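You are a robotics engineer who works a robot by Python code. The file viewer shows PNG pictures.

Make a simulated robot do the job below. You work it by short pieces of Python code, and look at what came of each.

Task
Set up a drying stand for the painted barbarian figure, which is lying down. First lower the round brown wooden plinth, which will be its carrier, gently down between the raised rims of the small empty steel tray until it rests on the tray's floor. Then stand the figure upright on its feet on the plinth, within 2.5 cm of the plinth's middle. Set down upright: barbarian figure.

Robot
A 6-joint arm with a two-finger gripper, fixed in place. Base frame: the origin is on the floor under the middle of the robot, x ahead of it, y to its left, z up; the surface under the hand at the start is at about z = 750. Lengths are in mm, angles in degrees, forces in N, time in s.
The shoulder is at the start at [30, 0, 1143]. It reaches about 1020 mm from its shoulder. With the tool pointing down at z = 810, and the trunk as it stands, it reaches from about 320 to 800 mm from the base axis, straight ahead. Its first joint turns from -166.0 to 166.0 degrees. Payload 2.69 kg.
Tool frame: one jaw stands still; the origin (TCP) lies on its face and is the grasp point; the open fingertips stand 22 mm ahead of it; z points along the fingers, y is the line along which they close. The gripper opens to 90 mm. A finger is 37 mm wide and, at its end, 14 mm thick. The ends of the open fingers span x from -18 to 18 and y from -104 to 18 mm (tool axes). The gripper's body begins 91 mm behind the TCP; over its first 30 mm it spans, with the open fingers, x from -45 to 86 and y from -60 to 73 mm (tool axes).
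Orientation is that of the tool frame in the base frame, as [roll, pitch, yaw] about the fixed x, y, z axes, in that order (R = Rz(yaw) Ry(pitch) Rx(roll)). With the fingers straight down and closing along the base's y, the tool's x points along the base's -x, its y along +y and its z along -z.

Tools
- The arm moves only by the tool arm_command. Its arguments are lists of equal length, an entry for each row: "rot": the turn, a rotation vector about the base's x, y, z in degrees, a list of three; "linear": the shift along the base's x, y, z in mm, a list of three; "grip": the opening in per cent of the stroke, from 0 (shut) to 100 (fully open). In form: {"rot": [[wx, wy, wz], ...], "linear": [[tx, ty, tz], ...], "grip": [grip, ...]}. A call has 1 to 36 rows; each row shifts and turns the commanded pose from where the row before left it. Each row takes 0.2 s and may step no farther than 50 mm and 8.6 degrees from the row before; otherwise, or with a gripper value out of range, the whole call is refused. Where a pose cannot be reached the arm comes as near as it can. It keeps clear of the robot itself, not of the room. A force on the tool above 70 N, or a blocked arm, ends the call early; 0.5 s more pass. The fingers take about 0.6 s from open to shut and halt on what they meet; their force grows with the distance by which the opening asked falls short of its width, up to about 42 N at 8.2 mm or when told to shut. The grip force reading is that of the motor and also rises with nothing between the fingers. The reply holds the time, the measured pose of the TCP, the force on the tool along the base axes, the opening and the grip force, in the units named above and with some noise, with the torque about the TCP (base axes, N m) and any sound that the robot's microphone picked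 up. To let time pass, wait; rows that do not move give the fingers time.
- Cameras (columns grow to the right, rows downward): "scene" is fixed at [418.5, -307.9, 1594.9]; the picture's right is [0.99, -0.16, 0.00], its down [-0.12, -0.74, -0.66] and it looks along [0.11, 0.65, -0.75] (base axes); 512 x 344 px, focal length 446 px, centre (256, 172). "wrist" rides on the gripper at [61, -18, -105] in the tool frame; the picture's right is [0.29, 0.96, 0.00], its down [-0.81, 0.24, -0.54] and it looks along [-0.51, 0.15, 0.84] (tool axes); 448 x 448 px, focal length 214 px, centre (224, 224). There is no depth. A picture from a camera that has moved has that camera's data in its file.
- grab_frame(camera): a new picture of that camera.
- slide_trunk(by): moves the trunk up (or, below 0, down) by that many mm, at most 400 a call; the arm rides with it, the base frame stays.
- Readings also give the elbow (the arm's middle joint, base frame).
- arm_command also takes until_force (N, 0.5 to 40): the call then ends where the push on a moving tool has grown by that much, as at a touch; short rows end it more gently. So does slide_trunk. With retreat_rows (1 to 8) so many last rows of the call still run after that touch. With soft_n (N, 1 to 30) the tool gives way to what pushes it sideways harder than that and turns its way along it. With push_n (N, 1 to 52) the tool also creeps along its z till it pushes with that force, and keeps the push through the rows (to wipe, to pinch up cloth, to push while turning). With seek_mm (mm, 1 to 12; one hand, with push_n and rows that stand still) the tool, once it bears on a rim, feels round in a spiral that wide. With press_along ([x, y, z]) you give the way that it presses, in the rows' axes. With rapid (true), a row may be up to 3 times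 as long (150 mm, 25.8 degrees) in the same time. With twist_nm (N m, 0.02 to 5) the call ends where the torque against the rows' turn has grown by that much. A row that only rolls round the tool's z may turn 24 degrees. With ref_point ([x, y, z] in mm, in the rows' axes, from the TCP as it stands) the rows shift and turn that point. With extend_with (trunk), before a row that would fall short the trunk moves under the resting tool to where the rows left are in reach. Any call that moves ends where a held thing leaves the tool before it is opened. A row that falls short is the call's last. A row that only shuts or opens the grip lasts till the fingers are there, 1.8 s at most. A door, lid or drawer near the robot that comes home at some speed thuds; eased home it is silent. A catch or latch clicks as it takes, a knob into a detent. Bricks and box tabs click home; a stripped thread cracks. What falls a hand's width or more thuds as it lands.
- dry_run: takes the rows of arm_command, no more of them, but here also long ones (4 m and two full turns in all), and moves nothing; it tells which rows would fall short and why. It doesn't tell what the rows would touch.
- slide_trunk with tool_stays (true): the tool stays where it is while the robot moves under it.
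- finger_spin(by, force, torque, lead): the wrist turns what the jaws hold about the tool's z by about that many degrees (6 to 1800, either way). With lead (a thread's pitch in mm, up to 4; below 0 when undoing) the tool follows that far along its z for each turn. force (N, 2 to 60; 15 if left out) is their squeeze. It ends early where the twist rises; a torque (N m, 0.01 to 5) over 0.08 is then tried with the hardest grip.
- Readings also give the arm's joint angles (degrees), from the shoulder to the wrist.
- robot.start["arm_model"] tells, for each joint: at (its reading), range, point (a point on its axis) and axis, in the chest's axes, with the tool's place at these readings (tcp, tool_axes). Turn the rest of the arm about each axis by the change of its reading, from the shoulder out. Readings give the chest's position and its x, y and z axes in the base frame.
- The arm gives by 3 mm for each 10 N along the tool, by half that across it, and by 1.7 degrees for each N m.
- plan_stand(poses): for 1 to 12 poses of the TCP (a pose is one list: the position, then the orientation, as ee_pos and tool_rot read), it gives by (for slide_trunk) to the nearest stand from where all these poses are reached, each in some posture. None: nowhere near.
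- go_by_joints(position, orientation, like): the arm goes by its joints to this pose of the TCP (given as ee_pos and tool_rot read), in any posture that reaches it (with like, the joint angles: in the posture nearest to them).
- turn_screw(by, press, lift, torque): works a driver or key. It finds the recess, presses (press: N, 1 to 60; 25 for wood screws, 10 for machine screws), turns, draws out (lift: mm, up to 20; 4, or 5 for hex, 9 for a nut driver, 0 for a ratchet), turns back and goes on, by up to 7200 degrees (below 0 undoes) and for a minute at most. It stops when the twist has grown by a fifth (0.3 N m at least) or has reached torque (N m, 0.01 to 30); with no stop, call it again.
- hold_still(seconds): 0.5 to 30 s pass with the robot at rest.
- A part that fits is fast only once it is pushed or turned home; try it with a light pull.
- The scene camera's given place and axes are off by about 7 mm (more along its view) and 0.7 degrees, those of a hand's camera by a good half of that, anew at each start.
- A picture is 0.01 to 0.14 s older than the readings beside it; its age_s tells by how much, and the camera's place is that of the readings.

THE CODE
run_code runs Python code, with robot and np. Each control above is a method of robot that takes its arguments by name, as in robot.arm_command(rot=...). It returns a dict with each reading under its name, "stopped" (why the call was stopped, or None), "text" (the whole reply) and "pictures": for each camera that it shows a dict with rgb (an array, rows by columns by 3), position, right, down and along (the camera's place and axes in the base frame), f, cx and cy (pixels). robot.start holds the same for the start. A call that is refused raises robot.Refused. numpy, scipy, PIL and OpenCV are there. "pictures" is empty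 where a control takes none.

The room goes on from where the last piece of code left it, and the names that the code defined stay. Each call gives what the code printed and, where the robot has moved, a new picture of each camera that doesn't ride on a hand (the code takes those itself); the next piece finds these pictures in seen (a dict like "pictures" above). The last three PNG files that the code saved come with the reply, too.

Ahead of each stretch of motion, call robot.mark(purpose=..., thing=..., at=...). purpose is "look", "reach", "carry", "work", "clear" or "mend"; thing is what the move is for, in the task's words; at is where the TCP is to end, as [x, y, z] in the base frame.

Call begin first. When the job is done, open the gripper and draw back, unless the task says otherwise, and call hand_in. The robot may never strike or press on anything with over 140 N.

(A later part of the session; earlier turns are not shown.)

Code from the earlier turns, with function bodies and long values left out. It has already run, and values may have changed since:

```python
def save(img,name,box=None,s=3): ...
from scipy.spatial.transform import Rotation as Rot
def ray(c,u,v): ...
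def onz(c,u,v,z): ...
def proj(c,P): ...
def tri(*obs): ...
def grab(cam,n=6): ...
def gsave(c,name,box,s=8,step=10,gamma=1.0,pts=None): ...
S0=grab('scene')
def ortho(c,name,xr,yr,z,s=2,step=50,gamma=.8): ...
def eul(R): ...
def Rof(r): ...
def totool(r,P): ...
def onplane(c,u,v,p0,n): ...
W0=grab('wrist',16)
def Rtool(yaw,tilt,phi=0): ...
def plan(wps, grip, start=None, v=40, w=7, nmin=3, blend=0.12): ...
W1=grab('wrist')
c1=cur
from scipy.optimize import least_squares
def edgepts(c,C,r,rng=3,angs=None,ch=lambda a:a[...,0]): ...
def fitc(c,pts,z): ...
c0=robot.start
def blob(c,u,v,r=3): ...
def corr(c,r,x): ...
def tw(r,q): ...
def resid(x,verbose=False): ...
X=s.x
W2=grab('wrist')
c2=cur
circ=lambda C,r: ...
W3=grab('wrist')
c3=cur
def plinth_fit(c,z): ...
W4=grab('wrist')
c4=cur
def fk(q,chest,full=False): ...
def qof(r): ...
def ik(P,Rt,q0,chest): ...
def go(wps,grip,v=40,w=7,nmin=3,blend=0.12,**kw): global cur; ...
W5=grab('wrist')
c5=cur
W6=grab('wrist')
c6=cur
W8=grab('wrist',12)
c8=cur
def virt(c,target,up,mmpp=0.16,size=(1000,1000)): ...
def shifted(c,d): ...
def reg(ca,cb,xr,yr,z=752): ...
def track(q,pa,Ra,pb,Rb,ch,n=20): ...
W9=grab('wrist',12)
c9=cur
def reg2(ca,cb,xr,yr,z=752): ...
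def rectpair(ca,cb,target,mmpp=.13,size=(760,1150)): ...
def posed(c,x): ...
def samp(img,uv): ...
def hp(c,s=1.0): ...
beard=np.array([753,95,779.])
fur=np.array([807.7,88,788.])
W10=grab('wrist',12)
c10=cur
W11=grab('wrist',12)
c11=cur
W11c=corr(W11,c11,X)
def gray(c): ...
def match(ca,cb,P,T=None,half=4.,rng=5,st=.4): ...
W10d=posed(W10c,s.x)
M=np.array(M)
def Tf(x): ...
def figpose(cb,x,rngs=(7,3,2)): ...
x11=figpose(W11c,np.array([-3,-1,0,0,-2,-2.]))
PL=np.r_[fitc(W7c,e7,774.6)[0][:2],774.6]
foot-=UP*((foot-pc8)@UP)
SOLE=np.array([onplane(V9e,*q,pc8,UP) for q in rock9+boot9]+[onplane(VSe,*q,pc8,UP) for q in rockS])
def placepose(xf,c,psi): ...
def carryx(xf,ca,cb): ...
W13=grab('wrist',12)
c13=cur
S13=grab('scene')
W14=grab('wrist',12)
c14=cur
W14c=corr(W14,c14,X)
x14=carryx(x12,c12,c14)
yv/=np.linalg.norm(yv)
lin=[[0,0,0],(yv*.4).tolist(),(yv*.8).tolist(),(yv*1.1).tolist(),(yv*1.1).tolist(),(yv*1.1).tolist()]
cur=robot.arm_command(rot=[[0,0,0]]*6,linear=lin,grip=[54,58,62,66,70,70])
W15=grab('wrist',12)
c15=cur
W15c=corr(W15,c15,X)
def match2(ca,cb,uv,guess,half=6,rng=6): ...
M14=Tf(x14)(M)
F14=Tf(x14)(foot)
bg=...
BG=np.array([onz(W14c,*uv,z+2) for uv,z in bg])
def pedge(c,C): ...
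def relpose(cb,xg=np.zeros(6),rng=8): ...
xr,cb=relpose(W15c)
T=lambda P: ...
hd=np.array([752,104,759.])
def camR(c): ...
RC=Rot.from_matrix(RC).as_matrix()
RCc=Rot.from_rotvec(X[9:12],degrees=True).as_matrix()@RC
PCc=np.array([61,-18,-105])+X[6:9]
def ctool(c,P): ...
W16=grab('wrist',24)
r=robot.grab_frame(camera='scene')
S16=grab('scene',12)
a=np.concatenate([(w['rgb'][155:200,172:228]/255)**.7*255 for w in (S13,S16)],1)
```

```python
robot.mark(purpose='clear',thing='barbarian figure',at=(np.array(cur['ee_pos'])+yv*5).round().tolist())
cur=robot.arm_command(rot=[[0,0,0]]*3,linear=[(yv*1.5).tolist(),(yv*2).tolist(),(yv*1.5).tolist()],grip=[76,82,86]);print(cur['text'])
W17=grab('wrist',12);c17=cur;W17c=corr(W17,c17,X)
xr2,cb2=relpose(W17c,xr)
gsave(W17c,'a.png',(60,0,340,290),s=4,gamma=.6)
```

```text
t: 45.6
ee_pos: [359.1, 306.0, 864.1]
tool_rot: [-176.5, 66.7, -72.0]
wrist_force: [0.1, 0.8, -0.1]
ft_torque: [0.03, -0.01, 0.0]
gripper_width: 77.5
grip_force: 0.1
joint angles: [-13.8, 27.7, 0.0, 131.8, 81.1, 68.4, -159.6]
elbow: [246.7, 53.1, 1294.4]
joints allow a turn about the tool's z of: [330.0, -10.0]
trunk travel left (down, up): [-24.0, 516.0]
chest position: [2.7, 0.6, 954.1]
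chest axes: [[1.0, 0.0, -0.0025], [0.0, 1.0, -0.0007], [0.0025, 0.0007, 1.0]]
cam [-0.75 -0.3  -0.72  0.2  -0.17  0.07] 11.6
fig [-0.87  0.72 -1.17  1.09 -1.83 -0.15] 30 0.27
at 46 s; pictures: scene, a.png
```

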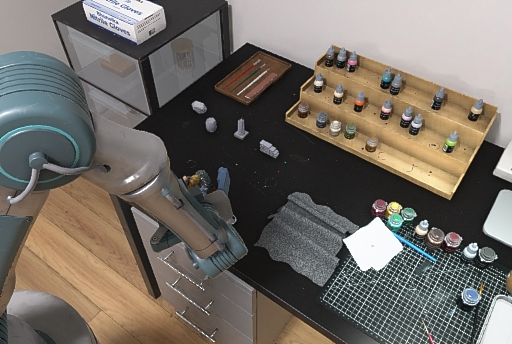

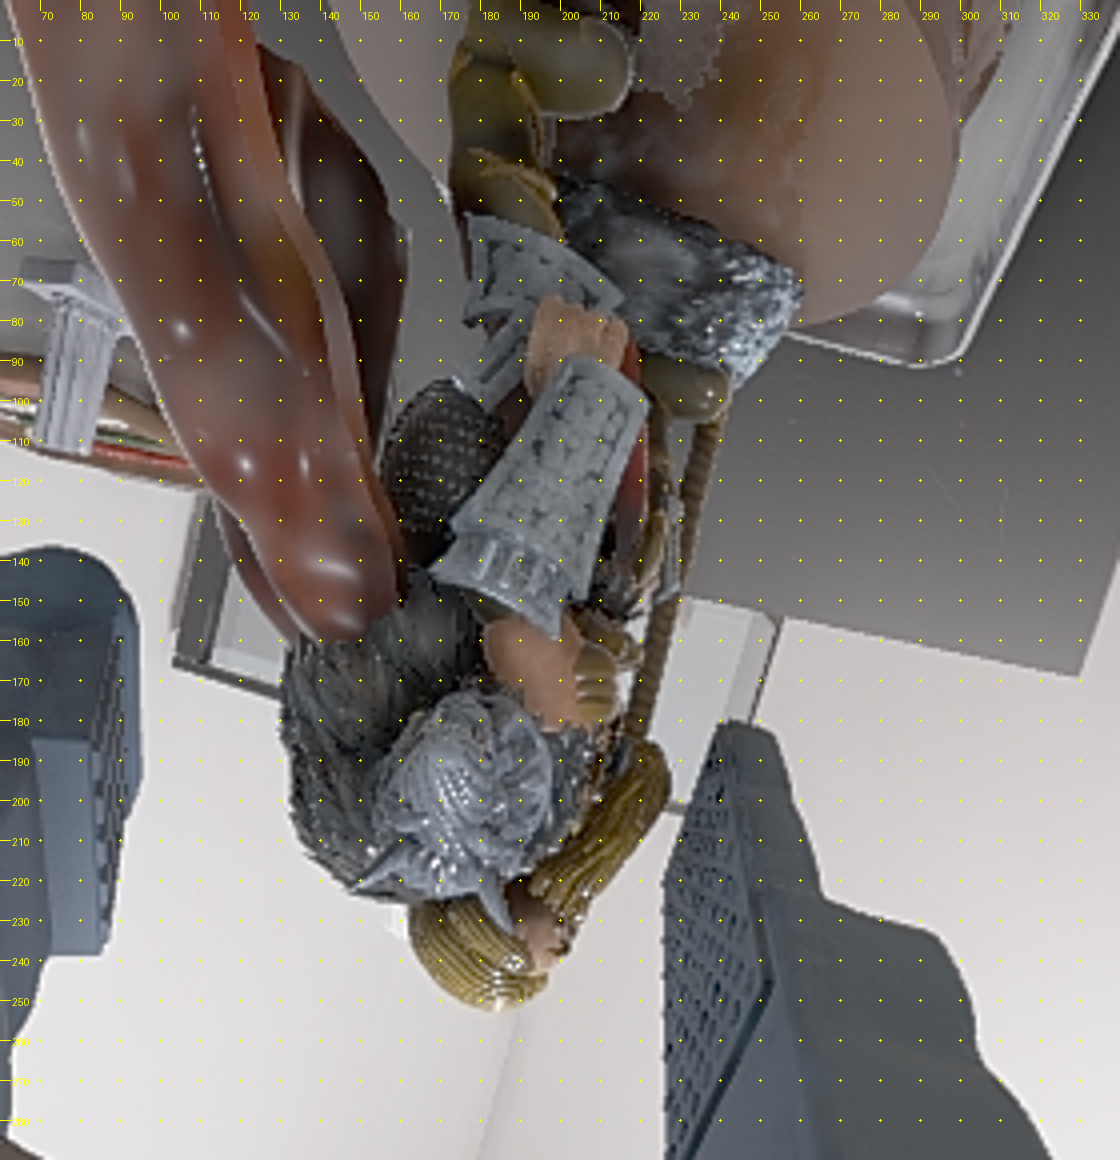

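```python
Rn=Rof(cur);pn=np.array(cur['ee_pos'])
end=np.array([425,170,925.])
robot.mark(purpose='clear',thing='barbarian figure',at=end.tolist())
go([(pn-Rn[:,2]*75+yv*3,Rn),(end,Rn)],(88,100),v=18,blend=.12)
W18=grab('wrist',12);c18=cur;W18c=corr(W18,c18,X);S18=grab('scene',12)
v=virt(W18c,[390,318,820],[0,0,1],mmpp=.22,size=(900,900));save(v['rgb'],'a.png',s=1)
save(np.concatenate([S0['rgb'],S18['rgb']],0),'b.png',s=2)
gsave(corr(S18,None,X),'c.png',(160,155,250,250),s=10,gamma=.7,pts=[PL])
```

```text
t: 48.9
ee_pos: [424.6, 170.2, 926.2]
tool_rot: [-176.3, 67.1, -72.0]
wrist_force: [0.1, 0.1, -0.1]
ft_torque: [0.02, 0.01, 0.02]
gripper_width: 89.7
grip_force: 0.1
joint angles: [5.6, 24.4, 0.0, 121.4, 61.4, 81.4, -149.3]
elbow: [233.8, -20.6, 1308.4]
joints allow a turn about the tool's z of: [320.0, -20.0]
trunk travel left (down, up): [-24.0, 516.0]
chest position: [3.0, 0.6, 955.2]
chest axes: [[1.0, 0.0, -0.0026], [0.0, 1.0, 0.0001], [0.0026, -0.0001, 1.0]]
at 49 s; pictures: scene, a.png, b.png, c.png
```

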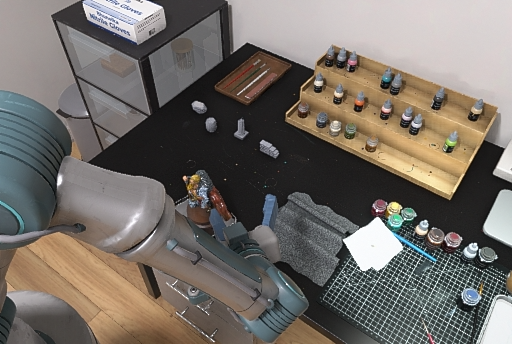

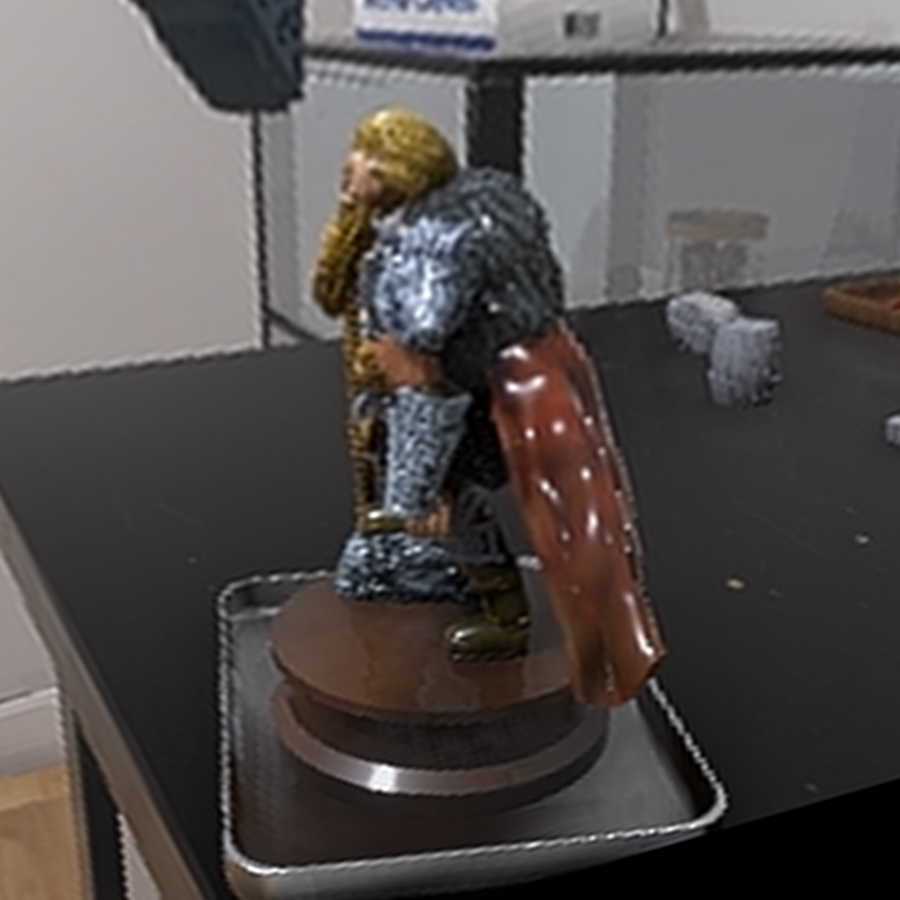

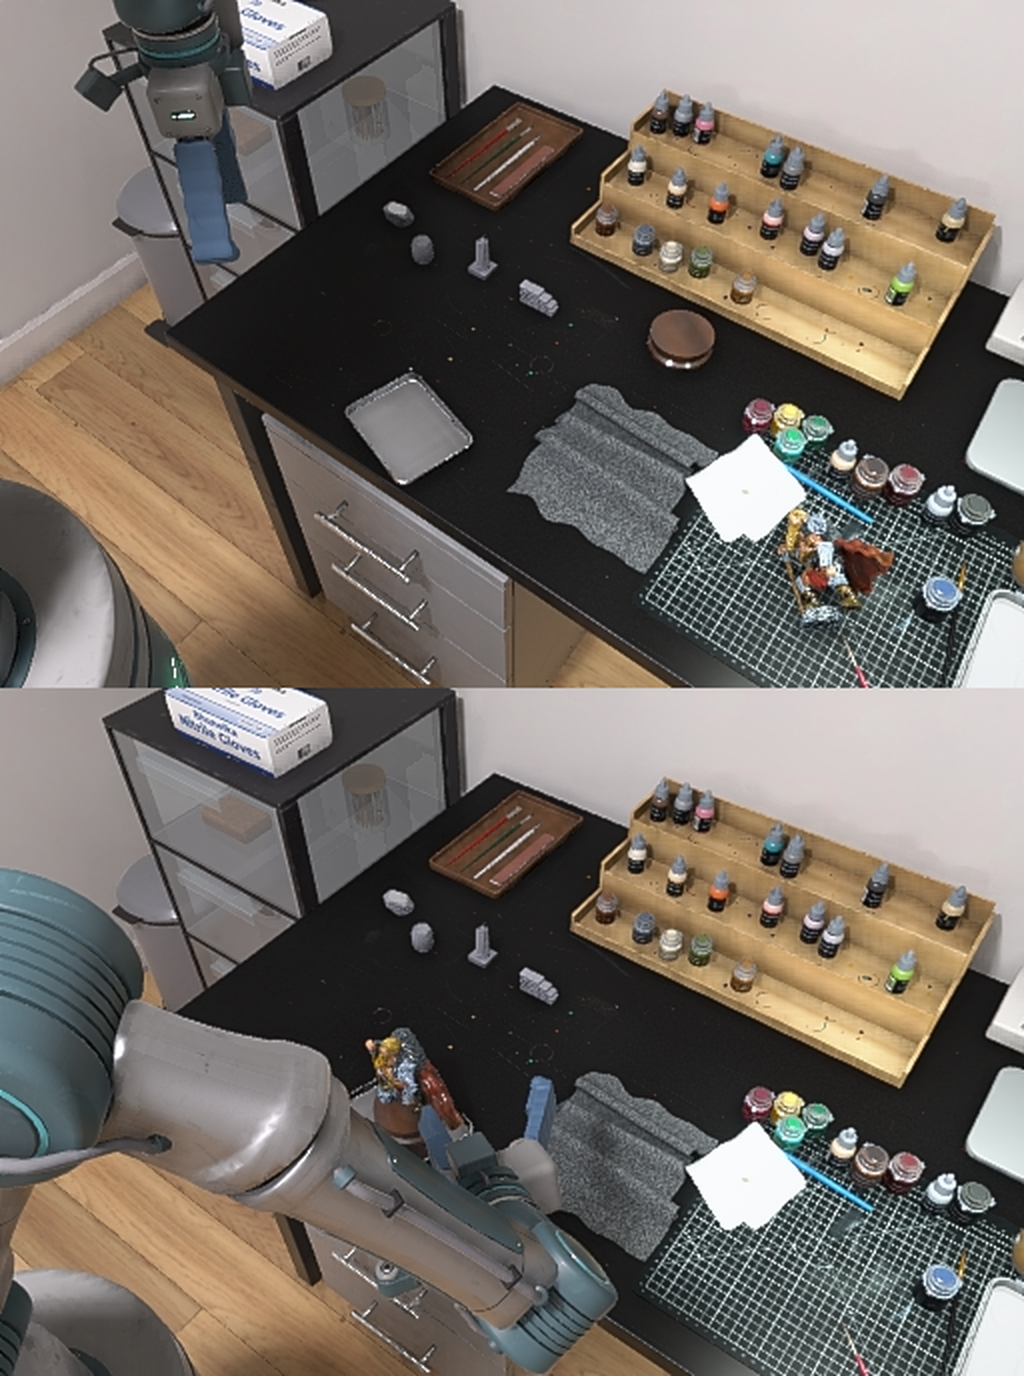

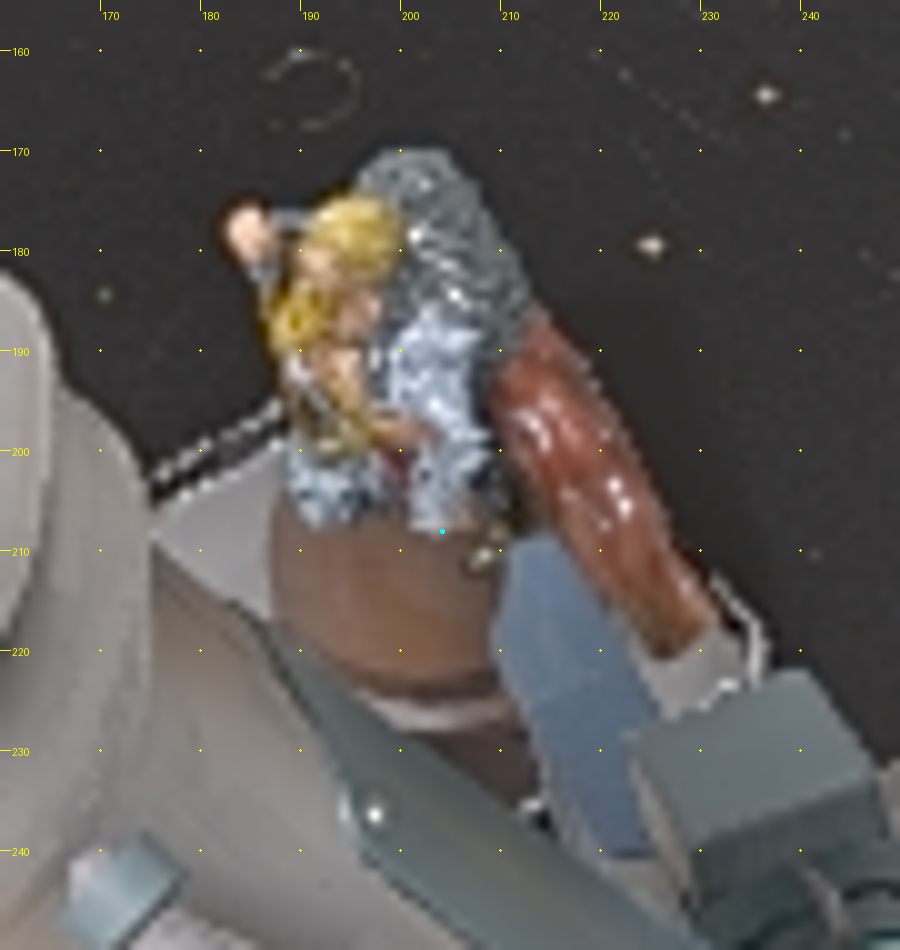

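```python
pc_,e=fitc(v,[(272,640),(290,600),(330,576),(290,678),(350,705),(420,713),(500,707),(565,685)],776.5);print(pc_,e)
obs=np.array([onz(v,*q,776.5)[:2] for q in [(336,592),(452,659),(528,653)]])
mod=T(SOLE)[[0,8,10],:2];print(obs,mod)
sh=(obs-mod).mean(0)
print('footprint middle off by',np.linalg.norm(T(foot)[:2]+sh-pc_[:2]),'torso',np.linalg.norm(T(np.array([782,75,785.]))[:2]+sh-pc_[:2]),'box incl. cape',np.linalg.norm(T(np.array([786,72,801.]))[:2]+sh-pc_[:2]))
```

```text
[386.76 317.19  38.37] 0.33
[[357.61 327.31]
 [395.08 303.85]
 [410.28 311.71]] [[356.91 326.81]
 [395.87 302.71]
 [409.73 306.5 ]]
footprint middle off by 3.769884176951228 torso 4.9631842216813515 box incl. cape 17.46127652777066
at 49 s; pictures: none, as the robot has not moved
```

Request:
hand_in()

```text
Handed in.
```

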